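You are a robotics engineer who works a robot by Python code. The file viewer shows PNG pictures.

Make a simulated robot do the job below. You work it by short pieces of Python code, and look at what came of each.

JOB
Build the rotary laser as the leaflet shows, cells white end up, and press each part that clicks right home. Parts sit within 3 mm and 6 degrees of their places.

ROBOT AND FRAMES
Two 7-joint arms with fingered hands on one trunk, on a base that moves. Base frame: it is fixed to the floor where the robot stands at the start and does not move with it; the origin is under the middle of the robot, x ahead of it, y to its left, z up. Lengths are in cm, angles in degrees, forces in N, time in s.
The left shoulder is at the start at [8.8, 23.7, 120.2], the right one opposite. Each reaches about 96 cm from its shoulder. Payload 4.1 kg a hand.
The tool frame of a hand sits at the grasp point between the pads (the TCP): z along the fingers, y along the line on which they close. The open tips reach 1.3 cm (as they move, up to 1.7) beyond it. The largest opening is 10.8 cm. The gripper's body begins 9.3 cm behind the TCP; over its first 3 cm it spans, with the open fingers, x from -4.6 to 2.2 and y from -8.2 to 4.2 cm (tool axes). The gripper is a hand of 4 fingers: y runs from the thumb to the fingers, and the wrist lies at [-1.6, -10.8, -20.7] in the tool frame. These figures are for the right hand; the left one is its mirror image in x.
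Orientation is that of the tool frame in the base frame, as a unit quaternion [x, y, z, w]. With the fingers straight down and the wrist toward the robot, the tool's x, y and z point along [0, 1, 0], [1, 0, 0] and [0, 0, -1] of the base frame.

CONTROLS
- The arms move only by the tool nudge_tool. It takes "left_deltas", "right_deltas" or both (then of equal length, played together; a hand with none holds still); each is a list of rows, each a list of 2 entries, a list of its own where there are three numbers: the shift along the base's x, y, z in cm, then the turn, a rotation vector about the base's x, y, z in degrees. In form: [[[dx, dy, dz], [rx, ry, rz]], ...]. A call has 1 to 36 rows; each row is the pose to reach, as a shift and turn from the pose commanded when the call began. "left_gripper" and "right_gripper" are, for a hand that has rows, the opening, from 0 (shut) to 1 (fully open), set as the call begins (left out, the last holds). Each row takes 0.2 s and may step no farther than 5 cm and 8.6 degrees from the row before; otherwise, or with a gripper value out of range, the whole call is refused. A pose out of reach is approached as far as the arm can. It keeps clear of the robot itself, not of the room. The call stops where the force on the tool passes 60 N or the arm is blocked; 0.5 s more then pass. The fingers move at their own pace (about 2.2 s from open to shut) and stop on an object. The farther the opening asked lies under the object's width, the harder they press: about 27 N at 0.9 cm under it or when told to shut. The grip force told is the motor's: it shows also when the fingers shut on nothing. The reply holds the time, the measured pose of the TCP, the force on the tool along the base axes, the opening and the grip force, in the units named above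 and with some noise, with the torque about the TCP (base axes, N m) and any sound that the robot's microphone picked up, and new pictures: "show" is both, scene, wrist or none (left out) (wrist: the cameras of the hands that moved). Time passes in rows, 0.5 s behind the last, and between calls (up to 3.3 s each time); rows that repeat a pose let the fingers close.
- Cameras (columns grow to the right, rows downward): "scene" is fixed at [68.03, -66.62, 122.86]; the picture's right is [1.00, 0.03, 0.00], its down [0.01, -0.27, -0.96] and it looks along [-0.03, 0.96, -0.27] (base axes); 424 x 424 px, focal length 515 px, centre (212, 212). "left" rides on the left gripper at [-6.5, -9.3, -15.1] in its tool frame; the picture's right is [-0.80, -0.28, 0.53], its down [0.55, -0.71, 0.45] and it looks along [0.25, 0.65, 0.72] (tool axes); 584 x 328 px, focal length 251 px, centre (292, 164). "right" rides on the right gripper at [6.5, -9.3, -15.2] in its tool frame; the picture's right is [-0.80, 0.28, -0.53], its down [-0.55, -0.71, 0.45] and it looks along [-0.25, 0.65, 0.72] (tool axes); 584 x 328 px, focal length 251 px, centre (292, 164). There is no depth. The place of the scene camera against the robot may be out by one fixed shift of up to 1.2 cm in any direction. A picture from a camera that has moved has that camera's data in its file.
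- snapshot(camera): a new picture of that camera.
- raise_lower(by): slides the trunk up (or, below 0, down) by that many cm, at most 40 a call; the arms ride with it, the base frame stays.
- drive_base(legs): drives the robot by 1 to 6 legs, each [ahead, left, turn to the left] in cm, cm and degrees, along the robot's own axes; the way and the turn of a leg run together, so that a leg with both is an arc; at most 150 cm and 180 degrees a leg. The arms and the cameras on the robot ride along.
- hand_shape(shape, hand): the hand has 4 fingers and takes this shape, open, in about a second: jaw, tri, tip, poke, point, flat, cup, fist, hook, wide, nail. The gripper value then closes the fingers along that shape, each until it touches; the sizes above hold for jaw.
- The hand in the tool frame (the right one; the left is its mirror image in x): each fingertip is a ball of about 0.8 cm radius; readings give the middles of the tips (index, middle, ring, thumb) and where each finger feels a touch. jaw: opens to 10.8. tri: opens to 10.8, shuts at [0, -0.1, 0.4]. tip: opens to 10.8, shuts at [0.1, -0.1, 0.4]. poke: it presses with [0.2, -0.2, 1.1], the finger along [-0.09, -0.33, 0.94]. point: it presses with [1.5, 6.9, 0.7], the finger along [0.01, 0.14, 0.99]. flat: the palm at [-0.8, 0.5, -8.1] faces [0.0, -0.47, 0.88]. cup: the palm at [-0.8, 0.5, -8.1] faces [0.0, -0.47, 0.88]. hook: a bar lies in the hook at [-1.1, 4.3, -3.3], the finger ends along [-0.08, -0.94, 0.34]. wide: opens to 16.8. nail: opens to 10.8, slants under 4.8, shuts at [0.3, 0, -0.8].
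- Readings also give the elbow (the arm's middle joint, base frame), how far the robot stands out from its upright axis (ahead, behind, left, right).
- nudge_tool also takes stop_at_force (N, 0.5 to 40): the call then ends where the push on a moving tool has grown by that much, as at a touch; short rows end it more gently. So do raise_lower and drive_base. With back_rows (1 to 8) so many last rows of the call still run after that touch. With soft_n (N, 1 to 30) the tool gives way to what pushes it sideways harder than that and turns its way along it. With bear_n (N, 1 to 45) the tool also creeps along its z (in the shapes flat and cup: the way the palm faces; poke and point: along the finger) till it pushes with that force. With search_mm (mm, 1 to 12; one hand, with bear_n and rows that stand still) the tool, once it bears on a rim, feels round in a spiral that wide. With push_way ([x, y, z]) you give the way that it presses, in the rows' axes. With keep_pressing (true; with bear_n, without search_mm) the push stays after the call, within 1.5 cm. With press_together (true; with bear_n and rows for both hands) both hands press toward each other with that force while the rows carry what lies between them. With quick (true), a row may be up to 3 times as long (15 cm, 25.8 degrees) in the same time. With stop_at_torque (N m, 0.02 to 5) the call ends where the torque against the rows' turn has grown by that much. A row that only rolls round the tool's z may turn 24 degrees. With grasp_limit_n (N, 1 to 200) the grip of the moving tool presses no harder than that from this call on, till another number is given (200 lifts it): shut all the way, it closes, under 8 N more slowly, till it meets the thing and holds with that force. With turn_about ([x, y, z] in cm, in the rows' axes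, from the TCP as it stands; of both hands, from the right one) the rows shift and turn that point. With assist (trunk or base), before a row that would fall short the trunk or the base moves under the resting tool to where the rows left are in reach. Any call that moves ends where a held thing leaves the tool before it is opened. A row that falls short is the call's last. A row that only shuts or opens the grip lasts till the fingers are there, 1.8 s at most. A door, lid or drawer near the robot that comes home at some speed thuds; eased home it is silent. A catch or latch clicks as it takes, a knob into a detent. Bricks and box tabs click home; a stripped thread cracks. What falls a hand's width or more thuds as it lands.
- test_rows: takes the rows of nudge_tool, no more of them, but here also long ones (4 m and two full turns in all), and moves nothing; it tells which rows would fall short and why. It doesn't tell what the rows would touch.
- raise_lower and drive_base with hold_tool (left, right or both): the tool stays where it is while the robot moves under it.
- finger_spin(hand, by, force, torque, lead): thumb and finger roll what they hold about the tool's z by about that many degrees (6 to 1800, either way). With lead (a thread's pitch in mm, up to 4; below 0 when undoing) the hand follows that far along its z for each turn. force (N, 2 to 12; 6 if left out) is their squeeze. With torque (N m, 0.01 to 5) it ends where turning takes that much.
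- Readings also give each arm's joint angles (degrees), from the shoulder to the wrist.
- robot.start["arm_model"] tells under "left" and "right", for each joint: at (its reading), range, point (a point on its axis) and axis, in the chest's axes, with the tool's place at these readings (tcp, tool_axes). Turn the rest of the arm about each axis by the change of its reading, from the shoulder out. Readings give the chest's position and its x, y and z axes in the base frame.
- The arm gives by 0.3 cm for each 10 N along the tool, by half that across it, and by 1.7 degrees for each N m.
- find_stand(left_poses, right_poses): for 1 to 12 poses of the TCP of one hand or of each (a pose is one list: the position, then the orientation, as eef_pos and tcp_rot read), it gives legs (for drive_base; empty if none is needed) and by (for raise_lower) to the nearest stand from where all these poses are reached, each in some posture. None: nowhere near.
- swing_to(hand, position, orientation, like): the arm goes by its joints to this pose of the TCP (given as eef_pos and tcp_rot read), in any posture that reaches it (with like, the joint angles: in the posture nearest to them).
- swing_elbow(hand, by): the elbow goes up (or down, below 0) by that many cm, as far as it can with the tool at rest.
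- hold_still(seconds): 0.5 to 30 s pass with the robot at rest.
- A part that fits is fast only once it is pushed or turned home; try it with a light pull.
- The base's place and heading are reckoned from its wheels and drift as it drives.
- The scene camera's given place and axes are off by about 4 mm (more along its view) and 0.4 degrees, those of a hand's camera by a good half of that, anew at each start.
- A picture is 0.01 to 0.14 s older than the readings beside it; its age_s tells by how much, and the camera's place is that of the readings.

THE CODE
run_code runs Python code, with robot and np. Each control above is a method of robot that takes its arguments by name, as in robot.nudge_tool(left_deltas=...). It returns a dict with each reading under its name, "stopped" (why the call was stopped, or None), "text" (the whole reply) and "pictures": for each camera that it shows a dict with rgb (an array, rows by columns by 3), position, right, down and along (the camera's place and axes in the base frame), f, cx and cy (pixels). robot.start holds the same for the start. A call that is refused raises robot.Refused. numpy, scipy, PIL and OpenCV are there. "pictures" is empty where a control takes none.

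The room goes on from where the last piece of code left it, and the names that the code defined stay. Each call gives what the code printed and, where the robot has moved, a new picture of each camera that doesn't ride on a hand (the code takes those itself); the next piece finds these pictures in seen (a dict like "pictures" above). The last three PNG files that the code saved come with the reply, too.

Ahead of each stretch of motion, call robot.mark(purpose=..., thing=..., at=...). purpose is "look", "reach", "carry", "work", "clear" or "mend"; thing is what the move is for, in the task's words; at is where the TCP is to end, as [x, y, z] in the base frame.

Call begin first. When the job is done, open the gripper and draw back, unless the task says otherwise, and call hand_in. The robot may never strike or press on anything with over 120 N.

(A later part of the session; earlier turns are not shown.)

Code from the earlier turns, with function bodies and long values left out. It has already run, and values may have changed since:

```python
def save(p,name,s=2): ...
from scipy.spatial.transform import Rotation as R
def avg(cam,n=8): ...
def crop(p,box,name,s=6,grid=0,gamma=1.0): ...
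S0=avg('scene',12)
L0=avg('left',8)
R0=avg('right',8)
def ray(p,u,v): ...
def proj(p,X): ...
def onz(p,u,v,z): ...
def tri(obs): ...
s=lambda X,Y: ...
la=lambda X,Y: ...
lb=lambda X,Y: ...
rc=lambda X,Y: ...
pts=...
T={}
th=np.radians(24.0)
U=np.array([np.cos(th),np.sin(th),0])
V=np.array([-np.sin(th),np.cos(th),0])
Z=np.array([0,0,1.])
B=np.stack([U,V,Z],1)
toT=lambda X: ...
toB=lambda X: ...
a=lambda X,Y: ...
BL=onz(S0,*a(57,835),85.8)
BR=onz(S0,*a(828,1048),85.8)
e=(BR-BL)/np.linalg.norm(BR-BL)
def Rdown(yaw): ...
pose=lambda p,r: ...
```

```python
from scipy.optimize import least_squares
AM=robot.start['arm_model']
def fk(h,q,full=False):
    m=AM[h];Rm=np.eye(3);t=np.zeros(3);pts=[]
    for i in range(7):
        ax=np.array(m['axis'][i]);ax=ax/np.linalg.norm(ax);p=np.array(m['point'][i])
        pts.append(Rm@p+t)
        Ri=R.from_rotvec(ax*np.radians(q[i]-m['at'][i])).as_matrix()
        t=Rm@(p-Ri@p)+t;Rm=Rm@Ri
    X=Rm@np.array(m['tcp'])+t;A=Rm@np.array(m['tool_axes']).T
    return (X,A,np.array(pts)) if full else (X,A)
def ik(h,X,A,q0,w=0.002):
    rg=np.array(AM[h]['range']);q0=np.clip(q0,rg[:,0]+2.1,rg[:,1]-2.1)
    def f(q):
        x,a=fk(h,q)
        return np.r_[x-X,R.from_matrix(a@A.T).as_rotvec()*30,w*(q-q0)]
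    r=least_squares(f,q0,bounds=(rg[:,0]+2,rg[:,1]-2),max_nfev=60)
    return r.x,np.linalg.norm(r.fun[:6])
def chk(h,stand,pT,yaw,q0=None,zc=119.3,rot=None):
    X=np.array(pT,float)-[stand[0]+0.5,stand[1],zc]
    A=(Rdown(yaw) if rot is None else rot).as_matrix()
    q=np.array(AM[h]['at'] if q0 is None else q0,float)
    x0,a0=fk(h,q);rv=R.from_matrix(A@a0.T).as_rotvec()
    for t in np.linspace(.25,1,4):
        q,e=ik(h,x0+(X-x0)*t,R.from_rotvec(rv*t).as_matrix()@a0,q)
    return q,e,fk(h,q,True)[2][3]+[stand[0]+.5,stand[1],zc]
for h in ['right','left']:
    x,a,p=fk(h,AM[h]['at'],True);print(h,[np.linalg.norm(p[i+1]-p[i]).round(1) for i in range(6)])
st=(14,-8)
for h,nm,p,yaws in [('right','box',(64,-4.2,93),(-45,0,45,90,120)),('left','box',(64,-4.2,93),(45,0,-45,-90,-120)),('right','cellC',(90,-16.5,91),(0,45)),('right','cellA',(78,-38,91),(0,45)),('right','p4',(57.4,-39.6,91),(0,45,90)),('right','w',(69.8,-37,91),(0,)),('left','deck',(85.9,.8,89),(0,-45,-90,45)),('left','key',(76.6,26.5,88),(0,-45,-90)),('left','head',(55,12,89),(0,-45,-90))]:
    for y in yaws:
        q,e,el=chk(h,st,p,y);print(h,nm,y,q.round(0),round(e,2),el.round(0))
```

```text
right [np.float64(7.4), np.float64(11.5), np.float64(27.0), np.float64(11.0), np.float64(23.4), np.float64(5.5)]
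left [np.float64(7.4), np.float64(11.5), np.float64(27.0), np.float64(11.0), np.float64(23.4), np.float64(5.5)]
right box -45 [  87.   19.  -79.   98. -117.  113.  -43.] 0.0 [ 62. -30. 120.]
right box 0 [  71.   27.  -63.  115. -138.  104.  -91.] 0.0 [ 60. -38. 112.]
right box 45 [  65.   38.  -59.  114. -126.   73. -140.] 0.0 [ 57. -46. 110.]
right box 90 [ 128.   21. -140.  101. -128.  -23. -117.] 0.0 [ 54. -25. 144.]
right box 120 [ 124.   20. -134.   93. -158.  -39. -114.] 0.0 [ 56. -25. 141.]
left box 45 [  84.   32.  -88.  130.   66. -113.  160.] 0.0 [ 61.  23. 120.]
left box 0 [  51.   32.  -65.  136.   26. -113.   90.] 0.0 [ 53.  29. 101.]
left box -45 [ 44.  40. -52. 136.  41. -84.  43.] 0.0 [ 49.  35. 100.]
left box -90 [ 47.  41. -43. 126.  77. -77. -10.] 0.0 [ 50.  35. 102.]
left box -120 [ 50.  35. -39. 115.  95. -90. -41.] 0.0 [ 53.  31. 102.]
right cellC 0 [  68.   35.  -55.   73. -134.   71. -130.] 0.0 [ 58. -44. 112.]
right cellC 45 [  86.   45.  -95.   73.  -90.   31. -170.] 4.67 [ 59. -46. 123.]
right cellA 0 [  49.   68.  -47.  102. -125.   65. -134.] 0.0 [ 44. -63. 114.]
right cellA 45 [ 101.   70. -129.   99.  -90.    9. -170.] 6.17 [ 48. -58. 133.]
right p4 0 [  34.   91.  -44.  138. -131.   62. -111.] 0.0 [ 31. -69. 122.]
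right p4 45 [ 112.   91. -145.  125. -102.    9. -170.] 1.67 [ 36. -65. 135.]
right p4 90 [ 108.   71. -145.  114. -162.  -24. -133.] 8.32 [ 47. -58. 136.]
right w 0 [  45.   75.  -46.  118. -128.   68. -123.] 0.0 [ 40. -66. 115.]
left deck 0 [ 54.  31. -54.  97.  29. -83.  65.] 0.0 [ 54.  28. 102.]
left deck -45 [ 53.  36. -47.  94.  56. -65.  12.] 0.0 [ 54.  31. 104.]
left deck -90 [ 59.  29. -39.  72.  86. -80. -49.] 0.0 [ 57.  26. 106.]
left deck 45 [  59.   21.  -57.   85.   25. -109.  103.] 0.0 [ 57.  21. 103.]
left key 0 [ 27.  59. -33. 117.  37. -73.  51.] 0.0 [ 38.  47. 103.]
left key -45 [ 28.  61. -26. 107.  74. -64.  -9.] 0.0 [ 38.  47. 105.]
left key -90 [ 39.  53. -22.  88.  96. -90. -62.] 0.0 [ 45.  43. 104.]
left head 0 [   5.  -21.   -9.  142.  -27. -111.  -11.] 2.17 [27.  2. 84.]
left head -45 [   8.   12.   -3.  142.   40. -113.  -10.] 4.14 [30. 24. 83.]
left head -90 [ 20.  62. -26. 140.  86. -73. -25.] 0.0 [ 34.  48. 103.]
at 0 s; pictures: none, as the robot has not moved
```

```python
cases=[('right','box',(64,-4.2,93),(-90,-45,0,45,90)),('left','box',(64,-4.2,93),(45,0,-45,-90)),('right','cellC',(90,-16.5,91),(0,)),('right','cellA',(78,-38,91),(0,)),('right','p4',(57.4,-39.6,91),(0,45)),('right','w',(69.8,-37,91),(0,)),('left','w',(65,-27,91),(0,)),('left','deck',(85.9,.8,89),(0,-45,-90)),('left','key',(76.6,26.5,88),(0,-45,-90)),('left','head',(55,12,89),(0,-45,-90))]
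for st,zc in [((15,-10),132),((15,-10),140)]:
  print(st,zc)
  for h,nm,p,yaws in cases:
    for y in yaws:
        q,e,el=chk(h,st,p,y,zc=zc);print(' ',h,nm,y,q.round(0),round(e,2),el.round(0))
```

```text
(15, -10) 132
  right box -90 [  77.    5.  -85.   69. -108.  112.  -11.] 0.0 [ 60. -25. 123.]
  right box -45 [  71.   11.  -79.   91. -136.  113.  -46.] 0.0 [ 60. -30. 120.]
  right box 0 [  61.   22.  -72.  109. -153.   97.  -90.] 0.0 [ 58. -39. 116.]
  right box 45 [  57.   32.  -69.  108. -140.   63. -137.] 0.0 [ 56. -46. 116.]
  right box 90 [ 109.   17. -133.   93. -130.  -12. -125.] 0.0 [ 61. -28. 144.]
  left box 45 [  66.   29.  -95.  123.   44. -113.  155.] 0.0 [ 59.  23. 120.]
  left box 0 [ 35.  32. -70. 127.   6. -99.  83.] 0.0 [ 46.  29. 105.]
  left box -45 [ 31.  40. -59. 129.  27. -70.  36.] 0.0 [ 43.  35. 107.]
  left box -90 [ 37.  42. -52. 120.  68. -66. -20.] 0.0 [ 47.  35. 110.]
  right cellC 0 [  61.   28.  -59.   66. -143.   61. -127.] 0.0 [ 58. -43. 118.]
  right cellA 0 [  43.   60.  -54.   97. -138.   56. -127.] 0.0 [ 45. -63. 120.]
  right p4 0 [  26.   77.  -54.  133. -154.   63. -105.] 0.0 [ 34. -70. 124.]
  right p4 45 [  49.   86.  -86.  118. -116.   17. -170.] 0.01 [ 37. -70. 133.]
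  right w 0 [  38.   66.  -54.  114. -145.   62. -117.] 0.0 [ 42. -66. 121.]
  left w 0 [ 51.   3. -80.  96.  12. -99.  96.] 0.0 [ 52.   8. 108.]
  left deck 0 [ 44.  29. -58.  88.  19. -70.  65.] 0.0 [ 51.  26. 109.]
  left deck -45 [ 45.  34. -53.  86.  52. -53.   7.] 0.0 [ 51.  29. 111.]
  left deck -90 [ 53.  26. -43.  63.  84. -72. -60.] 0.0 [ 56.  24. 114.]
  left key 0 [ 18.  54. -38. 106.  26. -58.  49.] 0.0 [ 35.  43. 110.]
  left key -45 [ 23.  57. -33.  98.  71. -51. -19.] 0.0 [ 37.  44. 113.]
  left key -90 [ 34.  49. -28.  77.  92. -82. -75.] 0.0 [ 44.  39. 113.]
  left head 0 [-13.  21. -30. 138.  -8. -85.  32.] 0.0 [16. 26. 96.]
  left head -45 [ -9.  33. -20. 138.  34. -77.  -7.] 0.0 [19. 34. 99.]
  left head -90 [ 13.  61. -39. 131.  75. -61. -38.] 0.0 [ 32.  46. 113.]
(15, -10) 140
  right box -90 [  68.    1.  -83.   61. -119.  110.  -16.] 0.0 [ 58. -24. 125.]
  right box -45 [  60.    8.  -78.   85. -149.  109.  -51.] 0.0 [ 57. -30. 121.]
  right box 0 [  54.   20.  -75.  102. -161.   89.  -91.] 0.0 [ 55. -39. 119.]
  right box 45 [  52.   30.  -73.  100. -146.   55. -138.] 0.0 [ 54. -46. 121.]
  right box 90 [  98.   14. -133.   85. -131.  -10. -130.] 0.0 [ 62. -28. 144.]
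  left box 45 [  49.   25.  -89.  112.   25. -113.  142.] 0.0 [ 53.  23. 118.]
  left box 0 [ 28.  30. -72. 117.  -1. -88.  82.] 0.0 [ 42.  29. 110.]
  left box -45 [ 26.  38. -63. 119.  20. -60.  33.] 0.0 [ 40.  34. 113.]
  left box -90 [ 34.  40. -58. 112.  65. -58. -26.] 0.0 [ 45.  34. 116.]
  right cellC 0 [  57.   23.  -61.   56. -147.   52. -127.] 0.0 [ 57. -41. 123.]
  right cellA 0 [  40.   55.  -58.   89. -144.   49. -126.] 0.0 [ 45. -61. 125.]
  right p4 0 [  13.   67.  -47.  124. -162.   59. -113.] 0.0 [ 30. -68. 124.]
  right p4 45 [  38.   77.  -81.  109. -123.   15. -170.] 0.0 [ 37. -69. 134.]
  right w 0 [  34.   60.  -58.  106. -153.   55. -115.] 0.0 [ 41. -64. 125.]
  left w 0 [ 44.   1. -84.  86.   6. -89.  95.] 0.0 [ 49.   8. 112.]
  left deck 0 [ 40.  24. -60.  77.  14. -60.  66.] 0.0 [ 49.  24. 114.]
  left deck -45 [ 43.  29. -57.  75.  51. -43.   3.] 0.0 [ 51.  27. 117.]
  left deck -90 [ 53.  19. -43.  46.  85. -67. -73.] 0.0 [ 56.  19. 120.]
  left key 0 [ 17.  48. -41.  95.  20. -49.  48.] 0.0 [ 35.  40. 115.]
  left key -45 [ 23.  52. -39.  88.  72. -44. -26.] 0.0 [ 38.  42. 119.]
  left key -90 [ 34.  43. -31.  64.  91. -77. -85.] 0.0 [ 45.  36. 119.]
  left head 0 [  0.  48. -58. 126. -12. -70.  73.] 0.0 [ 24.  40. 112.]
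  left head -45 [  1.  56. -50. 126.  22. -45.  19.] 0.0 [ 25.  44. 116.]
  left head -90 [ 13.  58. -48. 121.  72. -53. -44.] 0.0 [ 32.  45. 119.]
at 0 s; pictures: none, as the robot has not moved
```

```python
for nm,(u,v) in dict(door1=(262,189),door2=(310,197),wall1=(378,250),wall2=(403,327),shelf_foot=(176,264),shelf_foot2=(2,259),box=(320,290),box2=(352,320)).items():
    print(nm,toT(onz(R0,u,v,0)))
print(toT(onz(L0,404,17,85.8)),toT(onz(R0,259,55,85.8)),toT(onz(R0,260,198,85.8)))
```

```text
door1 [ 96.64 -91.37   0.  ]
door2 [  97.27 -128.37    0.  ]
wall1 [  64.33 -187.06    0.  ]
wall2 [  15.27 -194.75    0.  ]
shelf_foot [ 52.04 -48.18   0.  ]
shelf_foot2 [52.65  7.49  0.  ]
box [  39.25 -128.39    0.  ]
box2 [  22.7  -149.89    0.  ]
[ 96.02 -47.9   85.8 ] [ 96.09 -47.95  85.8 ] [ 51.79 -48.16  85.8 ]
at 0 s; pictures: none, as the robot has not moved
```

```python
robot.mark(purpose="reach",thing="the parts on the table",at=[63.6,46.4,125.8])
r=robot.raise_lower(by=15)
print(r['text'])
r=robot.drive_base(legs=[[16.9,-6.7,24.0]])
print(r['text']);LAST=r
```

```text
t: 2.4
left_eef_pos: [62.06, 26.69, 125.73]
left_tcp_rot: [0.707, 0.707, -0.002, -0.001]
left_force: [0.1, 1.0, 0.5]
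left_torque: [-0.02, -0.01, -0.02]
left_finger_gap: 10.75
left_grip_force: 0.1
left_shape: jaw
left_fingertips: [[-0.91, 6.08, 0.39], [0.98, 6.18, 0.37], [2.8, 6.2, 0.0], [0.71, -6.09, 0.16]]
left_joint angles: [54.4, 60.4, -28.1, 125.9, 59.0, -100.8, 59.8]
left_elbow: [33.81, 52.13, 128.39]
right_eef_pos: [49.65, -17.93, 129.08]
right_tcp_rot: [0.707, 0.707, -0.002, 0.0]
right_force: [0.4, 0.5, 1.0]
right_torque: [-0.03, 0.01, -0.01]
right_finger_gap: 10.77
right_grip_force: 0.1
right_shape: jaw
right_fingertips: [[0.92, 6.08, 0.41], [-0.99, 6.2, 0.48], [-2.88, 6.28, 0.1], [-0.75, -6.07, 0.19]]
right_joint angles: [76.2, 66.6, -37.6, 125.3, -104.7, 101.8, -111.0]
right_elbow: [35.2, -51.39, 140.07]
trunk travel left (down, up): [-85.0, 9.0]
robot x, y, heading: [0.04, 0.09, -0.1]
stands out: [70.2, 28.9, 60.0, 58.9]
chest position: [0.47, -0.03, 133.99]
chest axes: [[1.0, 0.0, -0.0041], [0.0, 1.0, -0.0002], [0.0041, 0.0002, 1.0]]
t: 4.8
left_eef_pos: [63.56, 46.08, 125.88]
left_tcp_rot: [0.548, 0.837, 0.0, -0.001]
left_force: [0.1, -0.3, -0.1]
left_torque: [0.02, 0.0, 0.02]
left_finger_gap: 10.75
left_grip_force: 0.0
left_shape: jaw
left_fingertips: [[-0.91, 6.08, 0.39], [0.98, 6.18, 0.37], [2.8, 6.2, 0.0], [0.71, -6.09, 0.16]]
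left_joint angles: [54.4, 60.5, -28.0, 126.1, 59.1, -100.9, 60.0]
left_elbow: [27.77, 57.91, 128.35]
right_eef_pos: [70.31, 0.24, 129.18]
right_tcp_rot: [0.548, 0.836, -0.001, 0.001]
right_force: [0.7, -0.1, 0.7]
right_torque: [-0.01, 0.03, 0.01]
right_finger_gap: 10.77
right_grip_force: 0.0
right_shape: jaw
right_fingertips: [[0.92, 6.08, 0.41], [-0.99, 6.2, 0.48], [-2.88, 6.28, 0.1], [-0.75, -6.07, 0.19]]
right_joint angles: [76.3, 66.7, -37.5, 125.4, -104.6, 101.9, -110.9]
right_elbow: [70.26, -35.99, 140.08]
trunk travel left (down, up): [-84.7, 9.3]
robot x, y, heading: [17.58, -3.22, 23.4]
stands out: [70.0, 28.9, 60.0, 58.9]
chest position: [18.02, -3.01, 134.14]
chest axes: [[0.9165, 0.4, -0.004], [-0.4, 0.9165, -0.0001], [0.0036, 0.0017, 1.0]]
at 5 s; pictures: scene
```

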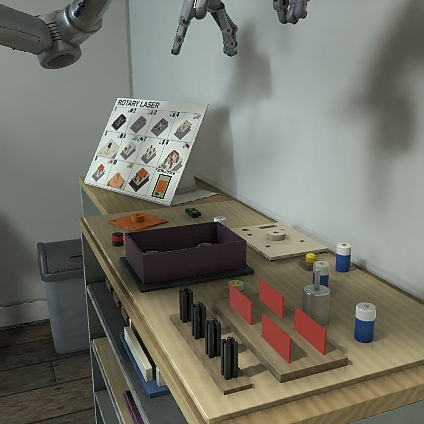

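```python
S1=avg('scene',12); L1=avg('left',6); R1=avg('right',6)
crop(S1,(78,90,218,215),'a.png',9)
crop(L1,(0,0,584,328),'b.png',2)
crop(R1,(0,0,584,328),'c.png',2)
print(S1['position'],S1['along'])
```

```text
[ 68.02 -66.62 122.86] [-0.03  0.96 -0.27]
at 5 s; pictures: a.png, b.png, c.png
```

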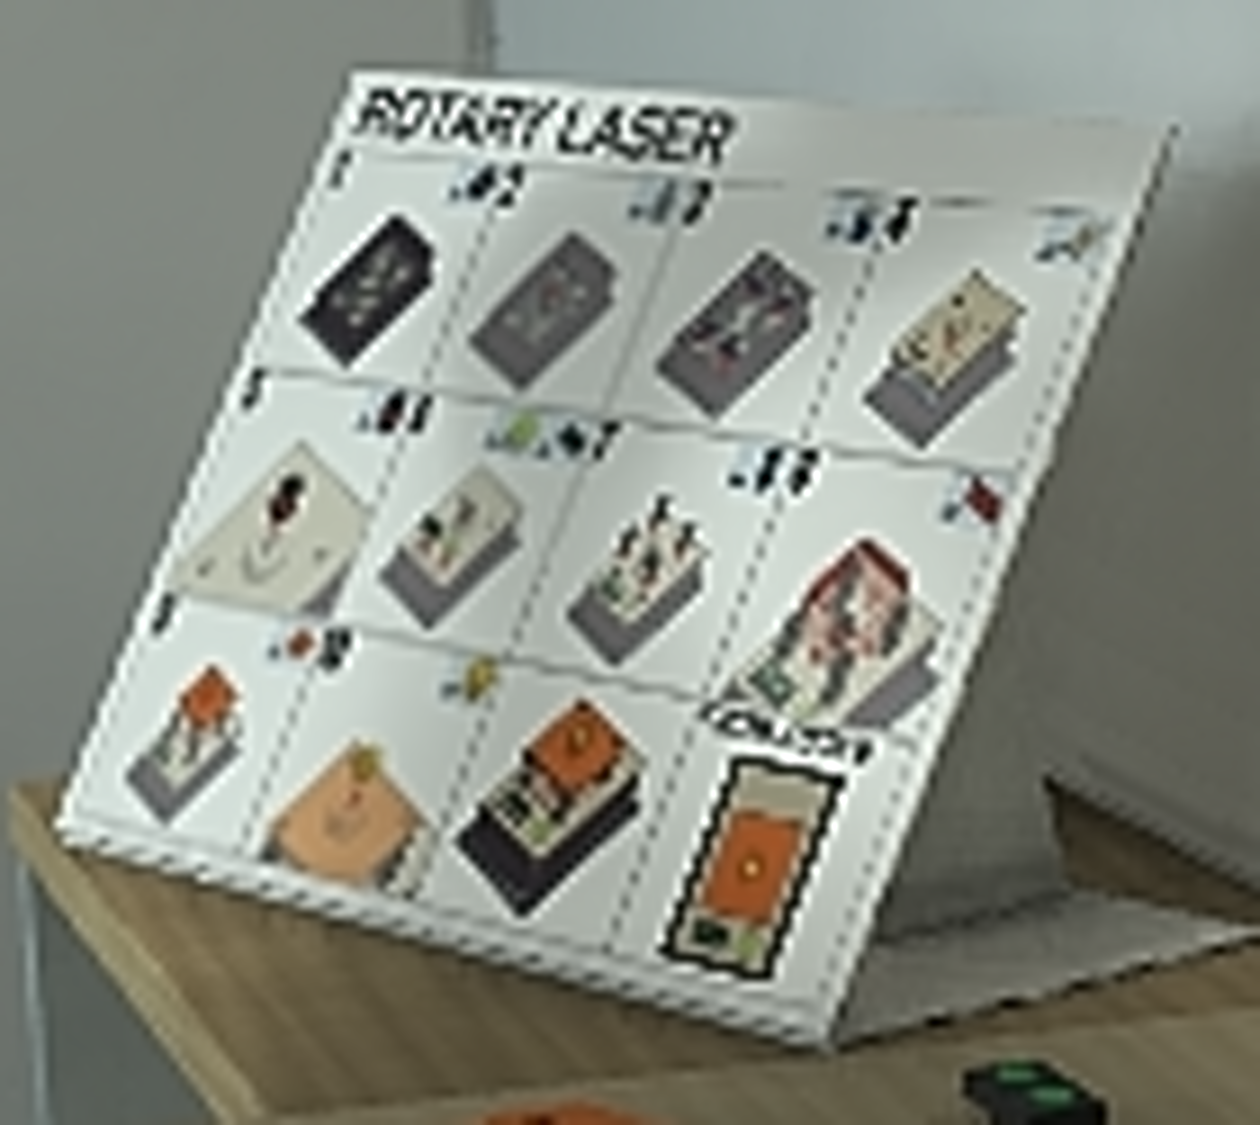

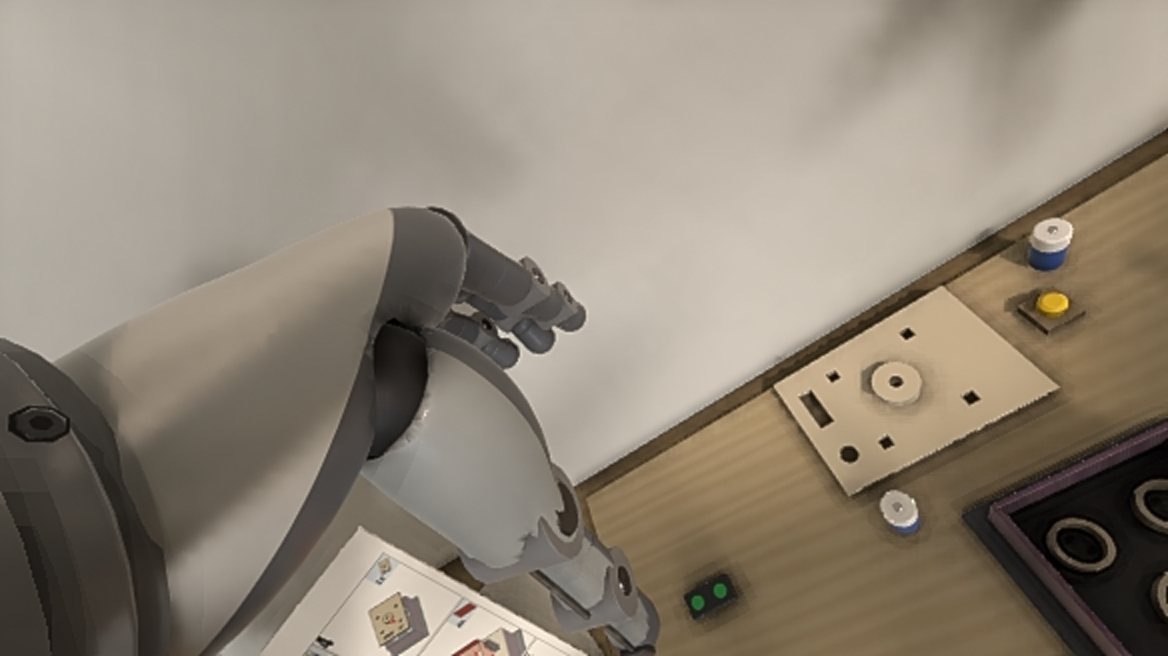

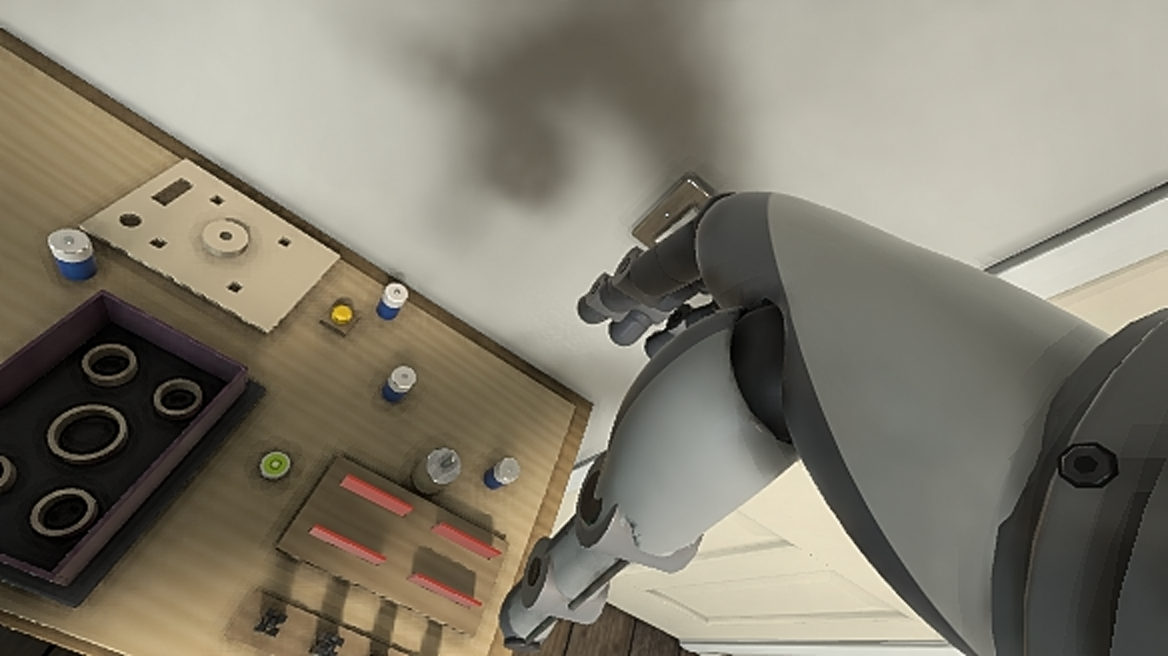

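```python
def upd(r):
    global LAST
    LAST=r
def hp(h,r=None):
    r=r or LAST
    return np.array(r[h+'_eef_pos']),R.from_quat(r[h+'_tcp_rot'])
# camera in tool frame
CT={}
for h,p in [('left',L1),('right',R1)]:
    x,rr=hp(h);M=rr.as_matrix()
    CT[h]={k:(M.T@(p[k]-x) if k=='position' else M.T@p[k]) for k in ['position','right','down','along']};print(h,CT[h])
def camat(h,x,rr):
    M=rr.as_matrix();c={k:M@v for k,v in CT[h].items()};c['position']=c['position']+x;c.update(f=250.8,cx=292,cy=164);return c
def chest(r=None):
    r=r or LAST
    return np.array(r['chest position']),np.array(r['chest axes']).T
def ikb(h,x,rr,q0=None,n=5):
    c,A=chest();X=A.T@(x-c);M=A.T@rr.as_matrix()
    q=np.array(LAST[h+'_joint angles'] if q0 is None else q0,float)
    x0,a0=fk(h,q);rv=R.from_matrix(M@a0.T).as_rotvec()
    for t in np.linspace(1/n,1,n):
        q,e=ik(h,x0+(X-x0)*t,R.from_rotvec(rv*t).as_matrix()@a0,q)
    return q,e,c+A@fk(h,q,True)[2][3]
LC=toB(np.array([[58.19,79.61,85.8],[75.27,41.09,85.8],[89.27,47.29,112.5],[71.6,85.56,112.35]]))
lc=LC.mean(0);ln=np.cross(LC[1]-LC[0],LC[3]-LC[0]);ln/=np.linalg.norm(ln);print(lc,ln)
def lp(a,b): return LC[0]+(LC[1]-LC[0])*a+(LC[3]-LC[0])*b
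x0,r0=hp('left')
def cost(z):
    rr=R.from_rotvec(np.radians(z[3:]))*r0;x=z[:3];c=camat('left',x,rr);res=[]
    G=[(a,b) for a in np.linspace(.02,.98,5) for b in np.linspace(.03,.88,4)]
    for a,b in G:
        X=lp(a,b);uv=proj(c,X)
        res+=[max(0,uv[0]-578)*.3,max(0,6-uv[0])*.3,max(0,uv[1]-322)*.3,max(0,6-uv[1])*.3]
        res.append(max(0,min(335-uv[0],uv[1]-95))*.3)
        J=np.stack([proj(c,lp(a+1/42,b))-uv,proj(c,lp(a,b+1/30))-uv])
        res.append(30/np.linalg.svd(J)[1].min())
    res+=list(z[3:]*0.03)+[max(0,12-(x-lc)@ln)*3]
    return res
for init in [(0,0,50),(20,-20,60),(40,-20,90)]:
    z=least_squares(cost,np.r_[lc+ln*25,init]).x
    rr=R.from_rotvec(np.radians(z[3:]))*r0
    print(z,toT(z[:3]),(z[:3]-lc)@ln,proj(camat('left',z[:3],rr),LC).round(0).tolist(),np.sum(np.square(cost(z))));print(ikb('left',z[:3],rr),rr.as_matrix().T@B)
```

```text
left {'position': array([ -6.66,  -9.25, -15.16]), 'right': array([-0.8 , -0.28,  0.53]), 'down': array([ 0.55, -0.71,  0.45]), 'along': array([0.25, 0.65, 0.72])}
right {'position': array([  6.26,  -9.31, -15.03]), 'right': array([-0.8 ,  0.28, -0.53]), 'down': array([-0.55, -0.71,  0.45]), 'along': array([-0.25,  0.65,  0.72])}
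[41.44 87.84 99.11] [-0.59 -0.65  0.48]
[  8.48  90.04  99.59 -14.32 -33.87  27.86] [44.37 78.81 99.59] 18.135991163357883 [[325.0, 220.0], [594.0, 180.0], [573.0, -22.0], [298.0, 11.0]] 454.40755859083686
(array([ -8.89,  56.47,  64.38,  48.44,  87.4 , -74.67, -35.35]), np.float64(0.002367281684816568), array([ -1.96,  50.85, 115.55])) [[-0.33  0.79 -0.52]
 [ 0.8   0.53  0.29]
 [ 0.5  -0.32 -0.81]]
[  6.97  88.5  102.03 -14.84 -38.5   32.25] [ 42.37  78.01 102.03] 21.197152125831575 [[326.0, 230.0], [591.0, 219.0], [581.0, 27.0], [318.0, 38.0]] 472.87469586704907
(array([-13.14,  50.84,  70.06,  60.66,  86.78, -74.1 , -25.49]), np.float64(0.0014177596762382707), array([ -3.91,  47.75, 112.88])) [[-0.36  0.74 -0.57]
 [ 0.74  0.6   0.31]
 [ 0.57 -0.31 -0.76]]
[ 28.82  68.08  84.49 -71.89 -86.41  87.42] [54.02 50.47 84.49] 13.165626938234276 [[362.0, -3.0], [362.0, 331.0], [602.0, 328.0], [602.0, -3.0]] 306.74226453300776
(array([-21.84,   5.58,  30.42,  98.28,  58.86, -10.44,  78.16]), np.float64(0.0008270514471082111), array([ 1.21, 20.94, 98.  ])) [[ 0.07 -0.57 -0.82]
 [ 0.11  0.82 -0.56]
 [ 0.99 -0.05  0.12]]
at 5 s; pictures: none, as the robot has not moved
```

```python
def mk(z,cp):
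    rr=R.from_rotvec(np.radians(z))*r0;return cp-rr.apply(CT['left']['position']),rr
for D,off in [(30,0),(34,0),(30,8),(34,8)]:
  for init in [(0,0,50),(30,-20,80)]:
    cp=lc+ln*D+off*(LC[1]-LC[0])/42
    def c2(z):
        x,rr=mk(z,cp);c=camat('left',x,rr);res=[]
        for a in np.linspace(.02,.98,5):
          for b in np.linspace(.03,.88,4):
            uv=proj(c,lp(a,b))
            res+=[max(0,uv[0]-578),max(0,6-uv[0]),max(0,uv[1]-322),max(0,6-uv[1]),max(0,min(330-uv[0],uv[1]-95))]
        return res+list(z*0.1)
    z=least_squares(c2,np.array(init,float)).x;x,rr=mk(z,cp)
    print(D,off,z,toT(x),round((x-lc)@ln,1),proj(camat('left',x,rr),LC).round(0).tolist(),round(np.sum(np.square(c2(z)))));print('   ',ikb('left',x,rr))
```

```text
30 0 [ -7.94 -29.59  47.5 ] [58.25 62.12 99.59] 13.0 [[214.0, 236.0], [587.0, 269.0], [629.0, -80.0], [192.0, 12.0]] 26071
    (array([-20.93,  42.45,  29.78, 105.67,  37.02, -46.99,  45.6 ]), np.float64(0.00026959606160513596), array([ -5.68,  41.74, 108.33]))
30 0 [ 27.45 -45.78  85.53] [ 48.95  70.02 105.81] 20.6 [[386.0, 317.0], [-1065.0, -988.0], [-1548.0, 343.0], [457.0, 92.0]] 21290282
    (array([-18.63,  29.74,  29.69, 105.1 , -34.07, -57.13,  97.52]), np.float64(0.0005947810400128533), array([ -2.66,  35.87, 102.83]))
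34 0 [ -7.4  -28.43  50.24] [ 54.27  61.04 101.31] 17.3 [[238.0, 217.0], [576.0, 249.0], [625.0, -68.0], [222.0, 15.0]] 15322
    (array([-24.65,  39.12,  34.56, 113.17,  35.44, -53.17,  46.89]), np.float64(0.0002436428076428001), array([ -7.5 ,  39.07, 107.79]))
34 0 [ 28.06 -53.67  89.86] [ 45.53  68.74 108.09] 24.9 [[396.0, 343.0], [-1005.0, -1217.0], [-1665.0, 12.0], [497.0, 134.0]] 25287730
    (array([ 19.55,   1.96,  73.7 , 114.69, -21.17, -38.64,  36.02]), np.float64(0.0006282925986896449), array([26.02, 30.46, 98.49]))
30 8 [ -0.47 -29.83  57.34] [ 59.24  57.33 100.34] 14.2 [[223.0, 222.0], [582.0, 298.0], [640.0, -91.0], [211.0, 28.0]] 25049
    (array([-20.91,  40.12,  19.62, 114.47,   8.1 , -55.11,  71.62]), np.float64(0.0002648395485665539), array([ -5.16,  40.32, 106.9 ]))
30 8 [-14.92 -34.04  64.57] [59.77 54.17 98.29] 13.9 [[189.0, 168.0], [487.0, 292.0], [663.0, -46.0], [214.0, -48.0]] 16783
    (array([-19.75,  35.69,  20.83, 115.65,  14.88, -56.92,  77.87]), np.float64(0.00021952507185284492), array([ -3.98,  38.44, 104.92]))
34 8 [-15.7  -32.85  66.52] [56.03 52.55 99.88] 18.3 [[212.0, 155.0], [481.0, 266.0], [646.0, -32.0], [239.0, -45.0]] 9867
    (array([-23.94,  33.81,  23.79, 123.28,  16.18, -62.38,  78.16]), np.float64(0.00021316985078343877), array([ -6.15,  36.23, 105.12]))
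34 8 [ -0.57 -28.45  59.34] [ 55.35  55.94 101.99] 18.6 [[245.0, 206.0], [571.0, 270.0], [633.0, -77.0], [236.0, 27.0]] 14560
    (array([-25.32,  38.41,  22.87, 122.1 ,   9.15, -60.73,  71.26]), np.float64(0.0002555826521024271), array([ -7.44,  38.21, 107.18]))
at 5 s; pictures: none, as the robot has not moved
```

```python
from scipy.spatial.transform import Slerp
for D,off,up in [(38,4,4),(34,4,6),(42,0,4)]:
  for init in [(0,-10,60),(0,-20,80)]:
    cp=lc+ln*D+off*(LC[1]-LC[0])/42+up*(LC[3]-LC[0])/30
    def c2(z):
        x,rr=mk(z,cp);c=camat('left',x,rr);res=[]
        for a in np.linspace(.05,.95,5):
          for b in np.linspace(.05,.85,4):
            uv=proj(c,lp(a,b))
            res+=[max(0,uv[0]-578),max(0,6-uv[0]),max(0,uv[1]-322),max(0,6-uv[1]),max(0,min(305+0.3*max(0,uv[1]-240)-uv[0],uv[1]-100))]
        return res+list(z*0.1)
    z=least_squares(c2,np.array(init,float),bounds=([-40,-50,0],[20,20,110])).x;x,rr=mk(z,cp)
    print(D,off,z,toT(x),round((x-lc)@ln,1),proj(camat('left',x,rr),LC).round(0).tolist(),round(np.sum(np.square(c2(z)))));print('   ',ikb('left',x,rr))
```

```text
38 4 [  0.04 -21.55  54.46] [ 51.8   58.77 107.07] 22.9 [[278.0, 216.0], [594.0, 239.0], [625.0, -70.0], [249.0, 49.0]] 1804
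    (array([-26.13,  41.55,  35.5 , 125.41,  25.73, -69.81,  54.91]), np.float64(0.00020467342766310897), array([ -8.5 ,  39.87, 109.2 ]))
38 4 [  0.04 -21.55  54.46] [ 51.8   58.77 107.07] 22.9 [[278.0, 216.0], [594.0, 239.0], [625.0, -70.0], [249.0, 49.0]] 1804
    (array([-26.13,  41.55,  35.5 , 125.41,  25.73, -69.81,  54.91]), np.float64(0.0002046729754449033), array([ -8.5 ,  39.87, 109.2 ]))
34 4 [ -0.68 -19.06  52.16] [ 55.83  60.26 106.62] 18.9 [[266.0, 233.0], [601.0, 252.0], [631.0, -86.0], [224.0, 57.0]] 4412
    (array([-22.04,  47.69,  31.35, 118.47,  28.4 , -68.68,  54.75]), np.float64(0.0001807975920942757), array([ -6.67,  43.92, 111.05]))
34 4 [ -0.68 -19.06  52.16] [ 55.83  60.26 106.62] 18.9 [[266.0, 233.0], [601.0, 252.0], [631.0, -86.0], [224.0, 57.0]] 4412
    (array([-22.04,  47.69,  31.35, 118.47,  28.4 , -68.68,  54.75]), np.float64(0.00018079745781919278), array([ -6.67,  43.92, 111.05]))
42 0 [ -3.93 -21.35  52.93] [ 47.41  59.94 108.33] 26.6 [[288.0, 202.0], [578.0, 215.0], [618.0, -56.0], [265.0, 38.0]] 491
    (array([-27.22,  37.98,  46.65, 126.35,  37.81, -73.42,  44.33]), np.float64(0.00021513085641810625), array([ -9.15,  37.89, 108.4 ]))
42 0 [ -3.93 -21.35  52.93] [ 47.41  59.94 108.33] 26.6 [[288.0, 202.0], [578.0, 215.0], [618.0, -56.0], [265.0, 38.0]] 491
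    (array([-27.22,  37.98,  46.65, 126.35,  37.81, -73.42,  44.33]), np.float64(0.00021513062169663304), array([ -9.15,  37.89, 108.4 ]))
at 5 s; pictures: none, as the robot has not moved
```

```python
CMD={h:hp(h) for h in ['left','right']}
def plan(h,wps,vmax=3.5,wmax=7.0,blend=2.0,start=None,ease=True,nrows=None):
    """smooth rows through absolute waypoints [(pos,rot)], corners rounded"""
    x0,r0=start or CMD[h]
    Ps=[np.array(x0,float)]+[np.array(w[0],float) for w in wps];Rs=[r0]+[w[1] for w in wps]
    sp=[vmax]+[(w[2] if len(w)>2 else vmax) for w in wps]
    seg=[max(np.linalg.norm(Ps[i+1]-Ps[i])/sp[i+1],np.degrees((Rs[i+1]*Rs[i].inv()).magnitude())/wmax,1e-3) for i in range(len(wps))]
    cum=np.r_[0,np.cumsum(seg)];tot=cum[-1]
    sl=Slerp(cum,R.concatenate(Rs))
    pos=lambda t:np.stack([np.interp(t,cum,[p[k] for p in Ps]) for k in range(3)],-1)
    w=blend if ease else 0.0
    n=max(1,int(np.ceil(tot+w-1e-6)));n=nrows or n
    out=[]
    for i in range(1,n+1):
        t=i*(tot+w)/n
        ts=np.clip(np.linspace(t-w,t,15),0,tot)
        out.append((pos(ts).mean(0),sl(ts).mean()))
    out[-1]=(Ps[-1],Rs[-1])
    return out
def torows(h,poses):
    x0,r0=CMD[h]
    return [[[float(a) for a in p-x0],[float(a) for a in np.degrees((r*r0.inv()).as_rotvec())]] for p,r in poses]
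def brief(r,hs=('left','right')):
    for h in hs:
        x,rr=hp(h,r);M=B.T@rr.as_matrix()
        print(f"t={r['t']} {h} T{toT(x)} yaw {np.degrees(np.arctan2(M[1,1],M[0,1])):.1f} z{M[:,2]} F{toT(r[h+'_force'])} tq{toT(r[h+'_torque'])} gap {r[h+'_finger_gap']} gf {r[h+'_grip_force']} q{np.round(r[h+'_joint angles']).astype(int).tolist()}")
    known=('t:','left_','right_','trunk travel','robot x','stands out','chest')
    for l in r['text'].split('\n'):
        if not l.startswith(known) or 'touch' in l or 'mean' in l: print('  >',l)
    if r['stopped']: print('  STOPPED:',r['stopped'])
def run(poses,grip=None,quiet=False,**kw):
    """poses: {hand:[(pos,rot)]}"""
    n=max(len(v) for v in poses.values());args={}
    for h,v in poses.items():
        v=list(v)+[v[-1]]*(n-len(v));args[h+'_deltas']=torows(h,v)
    for h,g in (grip or {}).items(): args[h+'_gripper']=float(g)
    r=robot.nudge_tool(**args,**kw);upd(r)
    for h,v in poses.items():
        if r['stopped'] or any(k in kw for k in ['bear_n','soft_n']) or np.linalg.norm(hp(h)[0]-v[-1][0])>0.8: CMD[h]=hp(h)
        else: CMD[h]=v[-1]
    if not quiet: brief(r,list(poses))
    return r
def test(poses):
    n=max(len(v) for v in poses.values())
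    r=robot.test_rows(**{h+'_deltas':torows(h,list(v)+[v[-1]]*(n-len(v))) for h,v in poses.items()});print(n,'rows:',r['text']);return r
rr=R.from_rotvec(np.radians([0,-20,60]))*r0
ps=plan('left',[(toB([55,56,108.5]),rr)],vmax=4.5)
test({'left':ps})
```

```text
13 rows: every row is in reach
left fingertips at the last pose, as now bent (base frame): [[28.8, 79.3, 109.6], [27.0, 79.6, 109.1], [25.2, 79.8, 109.1], [26.3, 67.5, 107.1]]
at 5 s; pictures: scene
```

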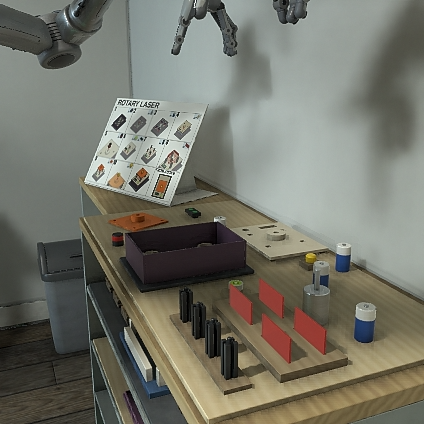

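```python
robot.mark(purpose="look",thing="the leaflet",at=list(map(float,ps[-1][0])))
run({'left':ps})
L2=avg('left',8)
crop(L2,(0,0,584,328),'a.png',2)
crop(L2,(260,0,584,328),'b.png',4)
```

```text
t=8.5 left T[ 54.91  55.81 108.78] yaw 61.6 z[ 0.32  0.03 -0.95] F[-0.81  0.14  0.1 ] tq[-0.02  0.02  0.02] gap 10.75 gf 0.1 q[-28, 53, 26, 129, 22, -76, 76]
  > left joints allow a turn about the tool's z of: [60.0, -90.0]
at 9 s; pictures: scene, a.png, b.png
```

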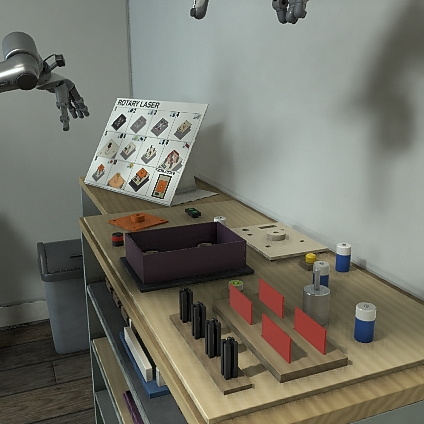

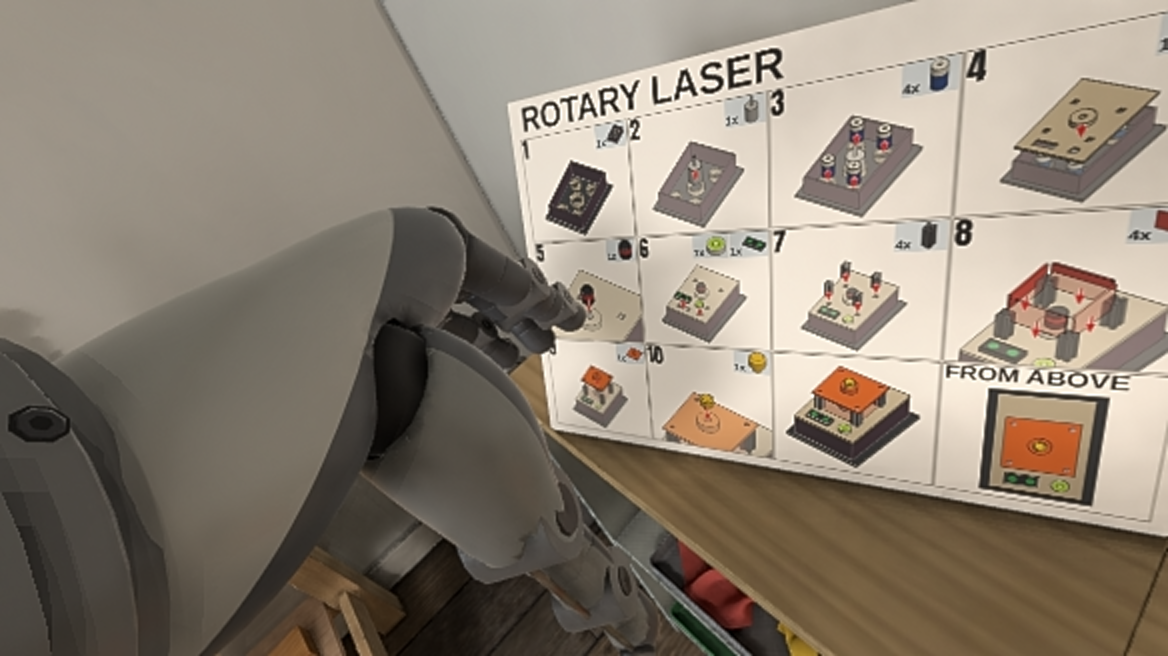

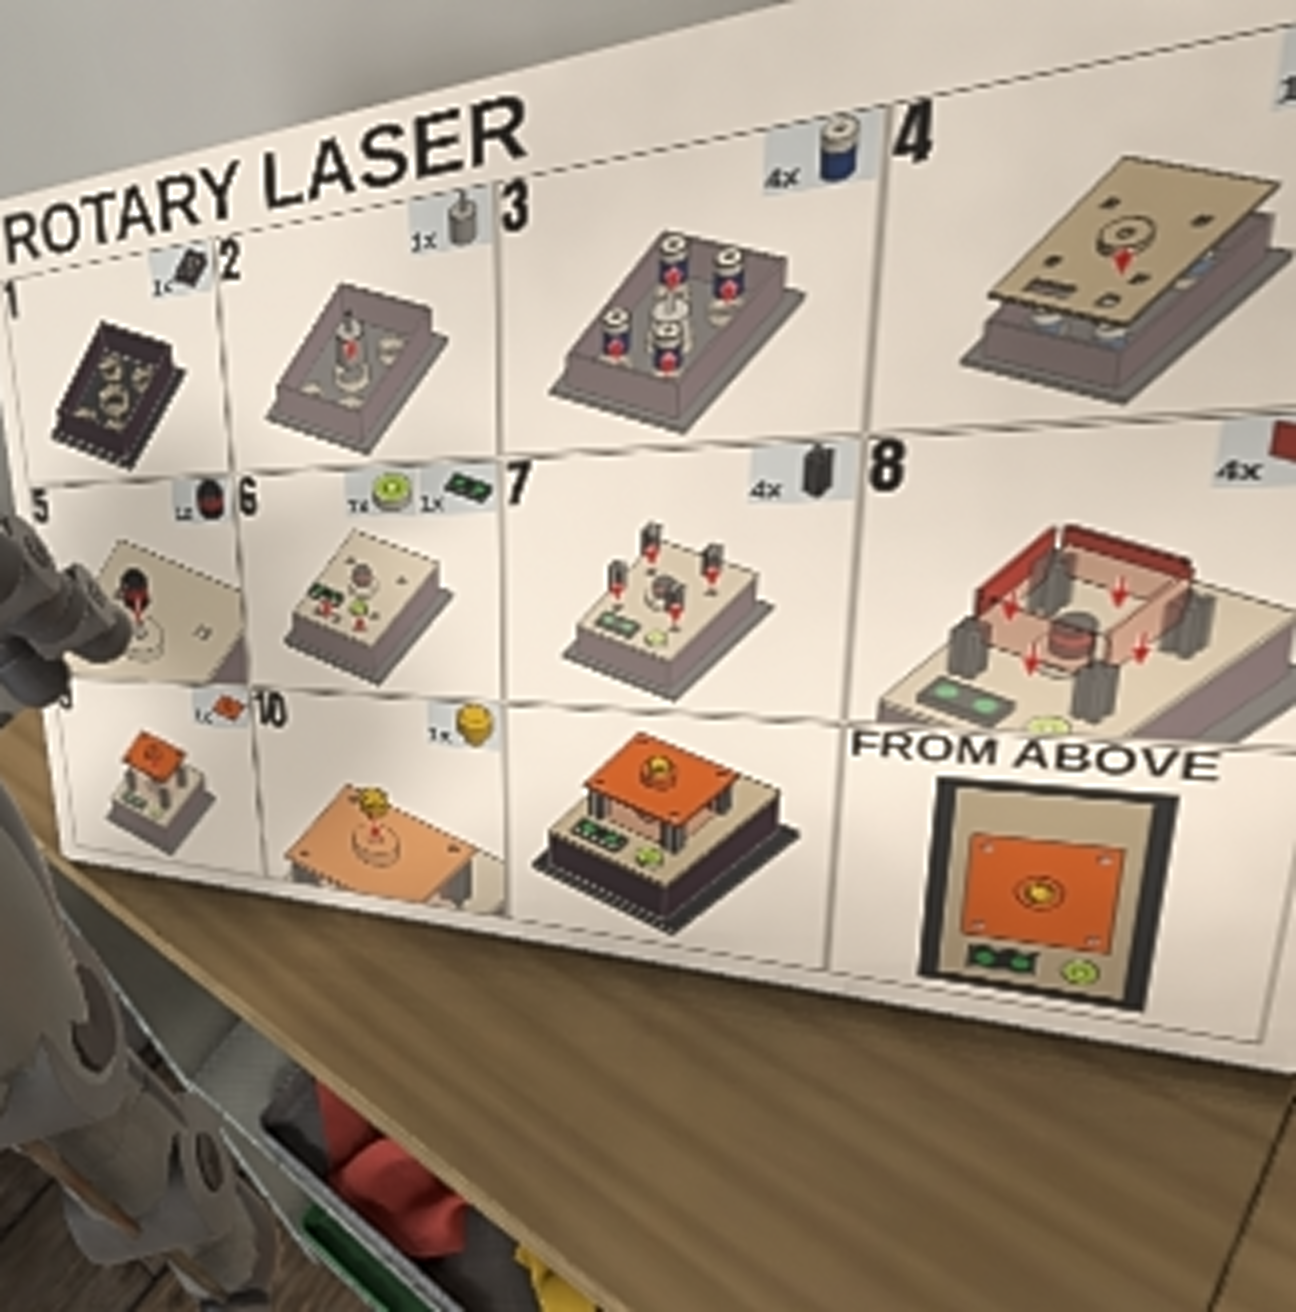

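```python
crop(L2,(385,20,584,125),'a.png',8)
crop(L2,(385,105,584,260),'b.png',8)
crop(L2,(262,55,395,235),'c.png',7)
```

```text
at 9 s; pictures: a.png, b.png, c.png
```

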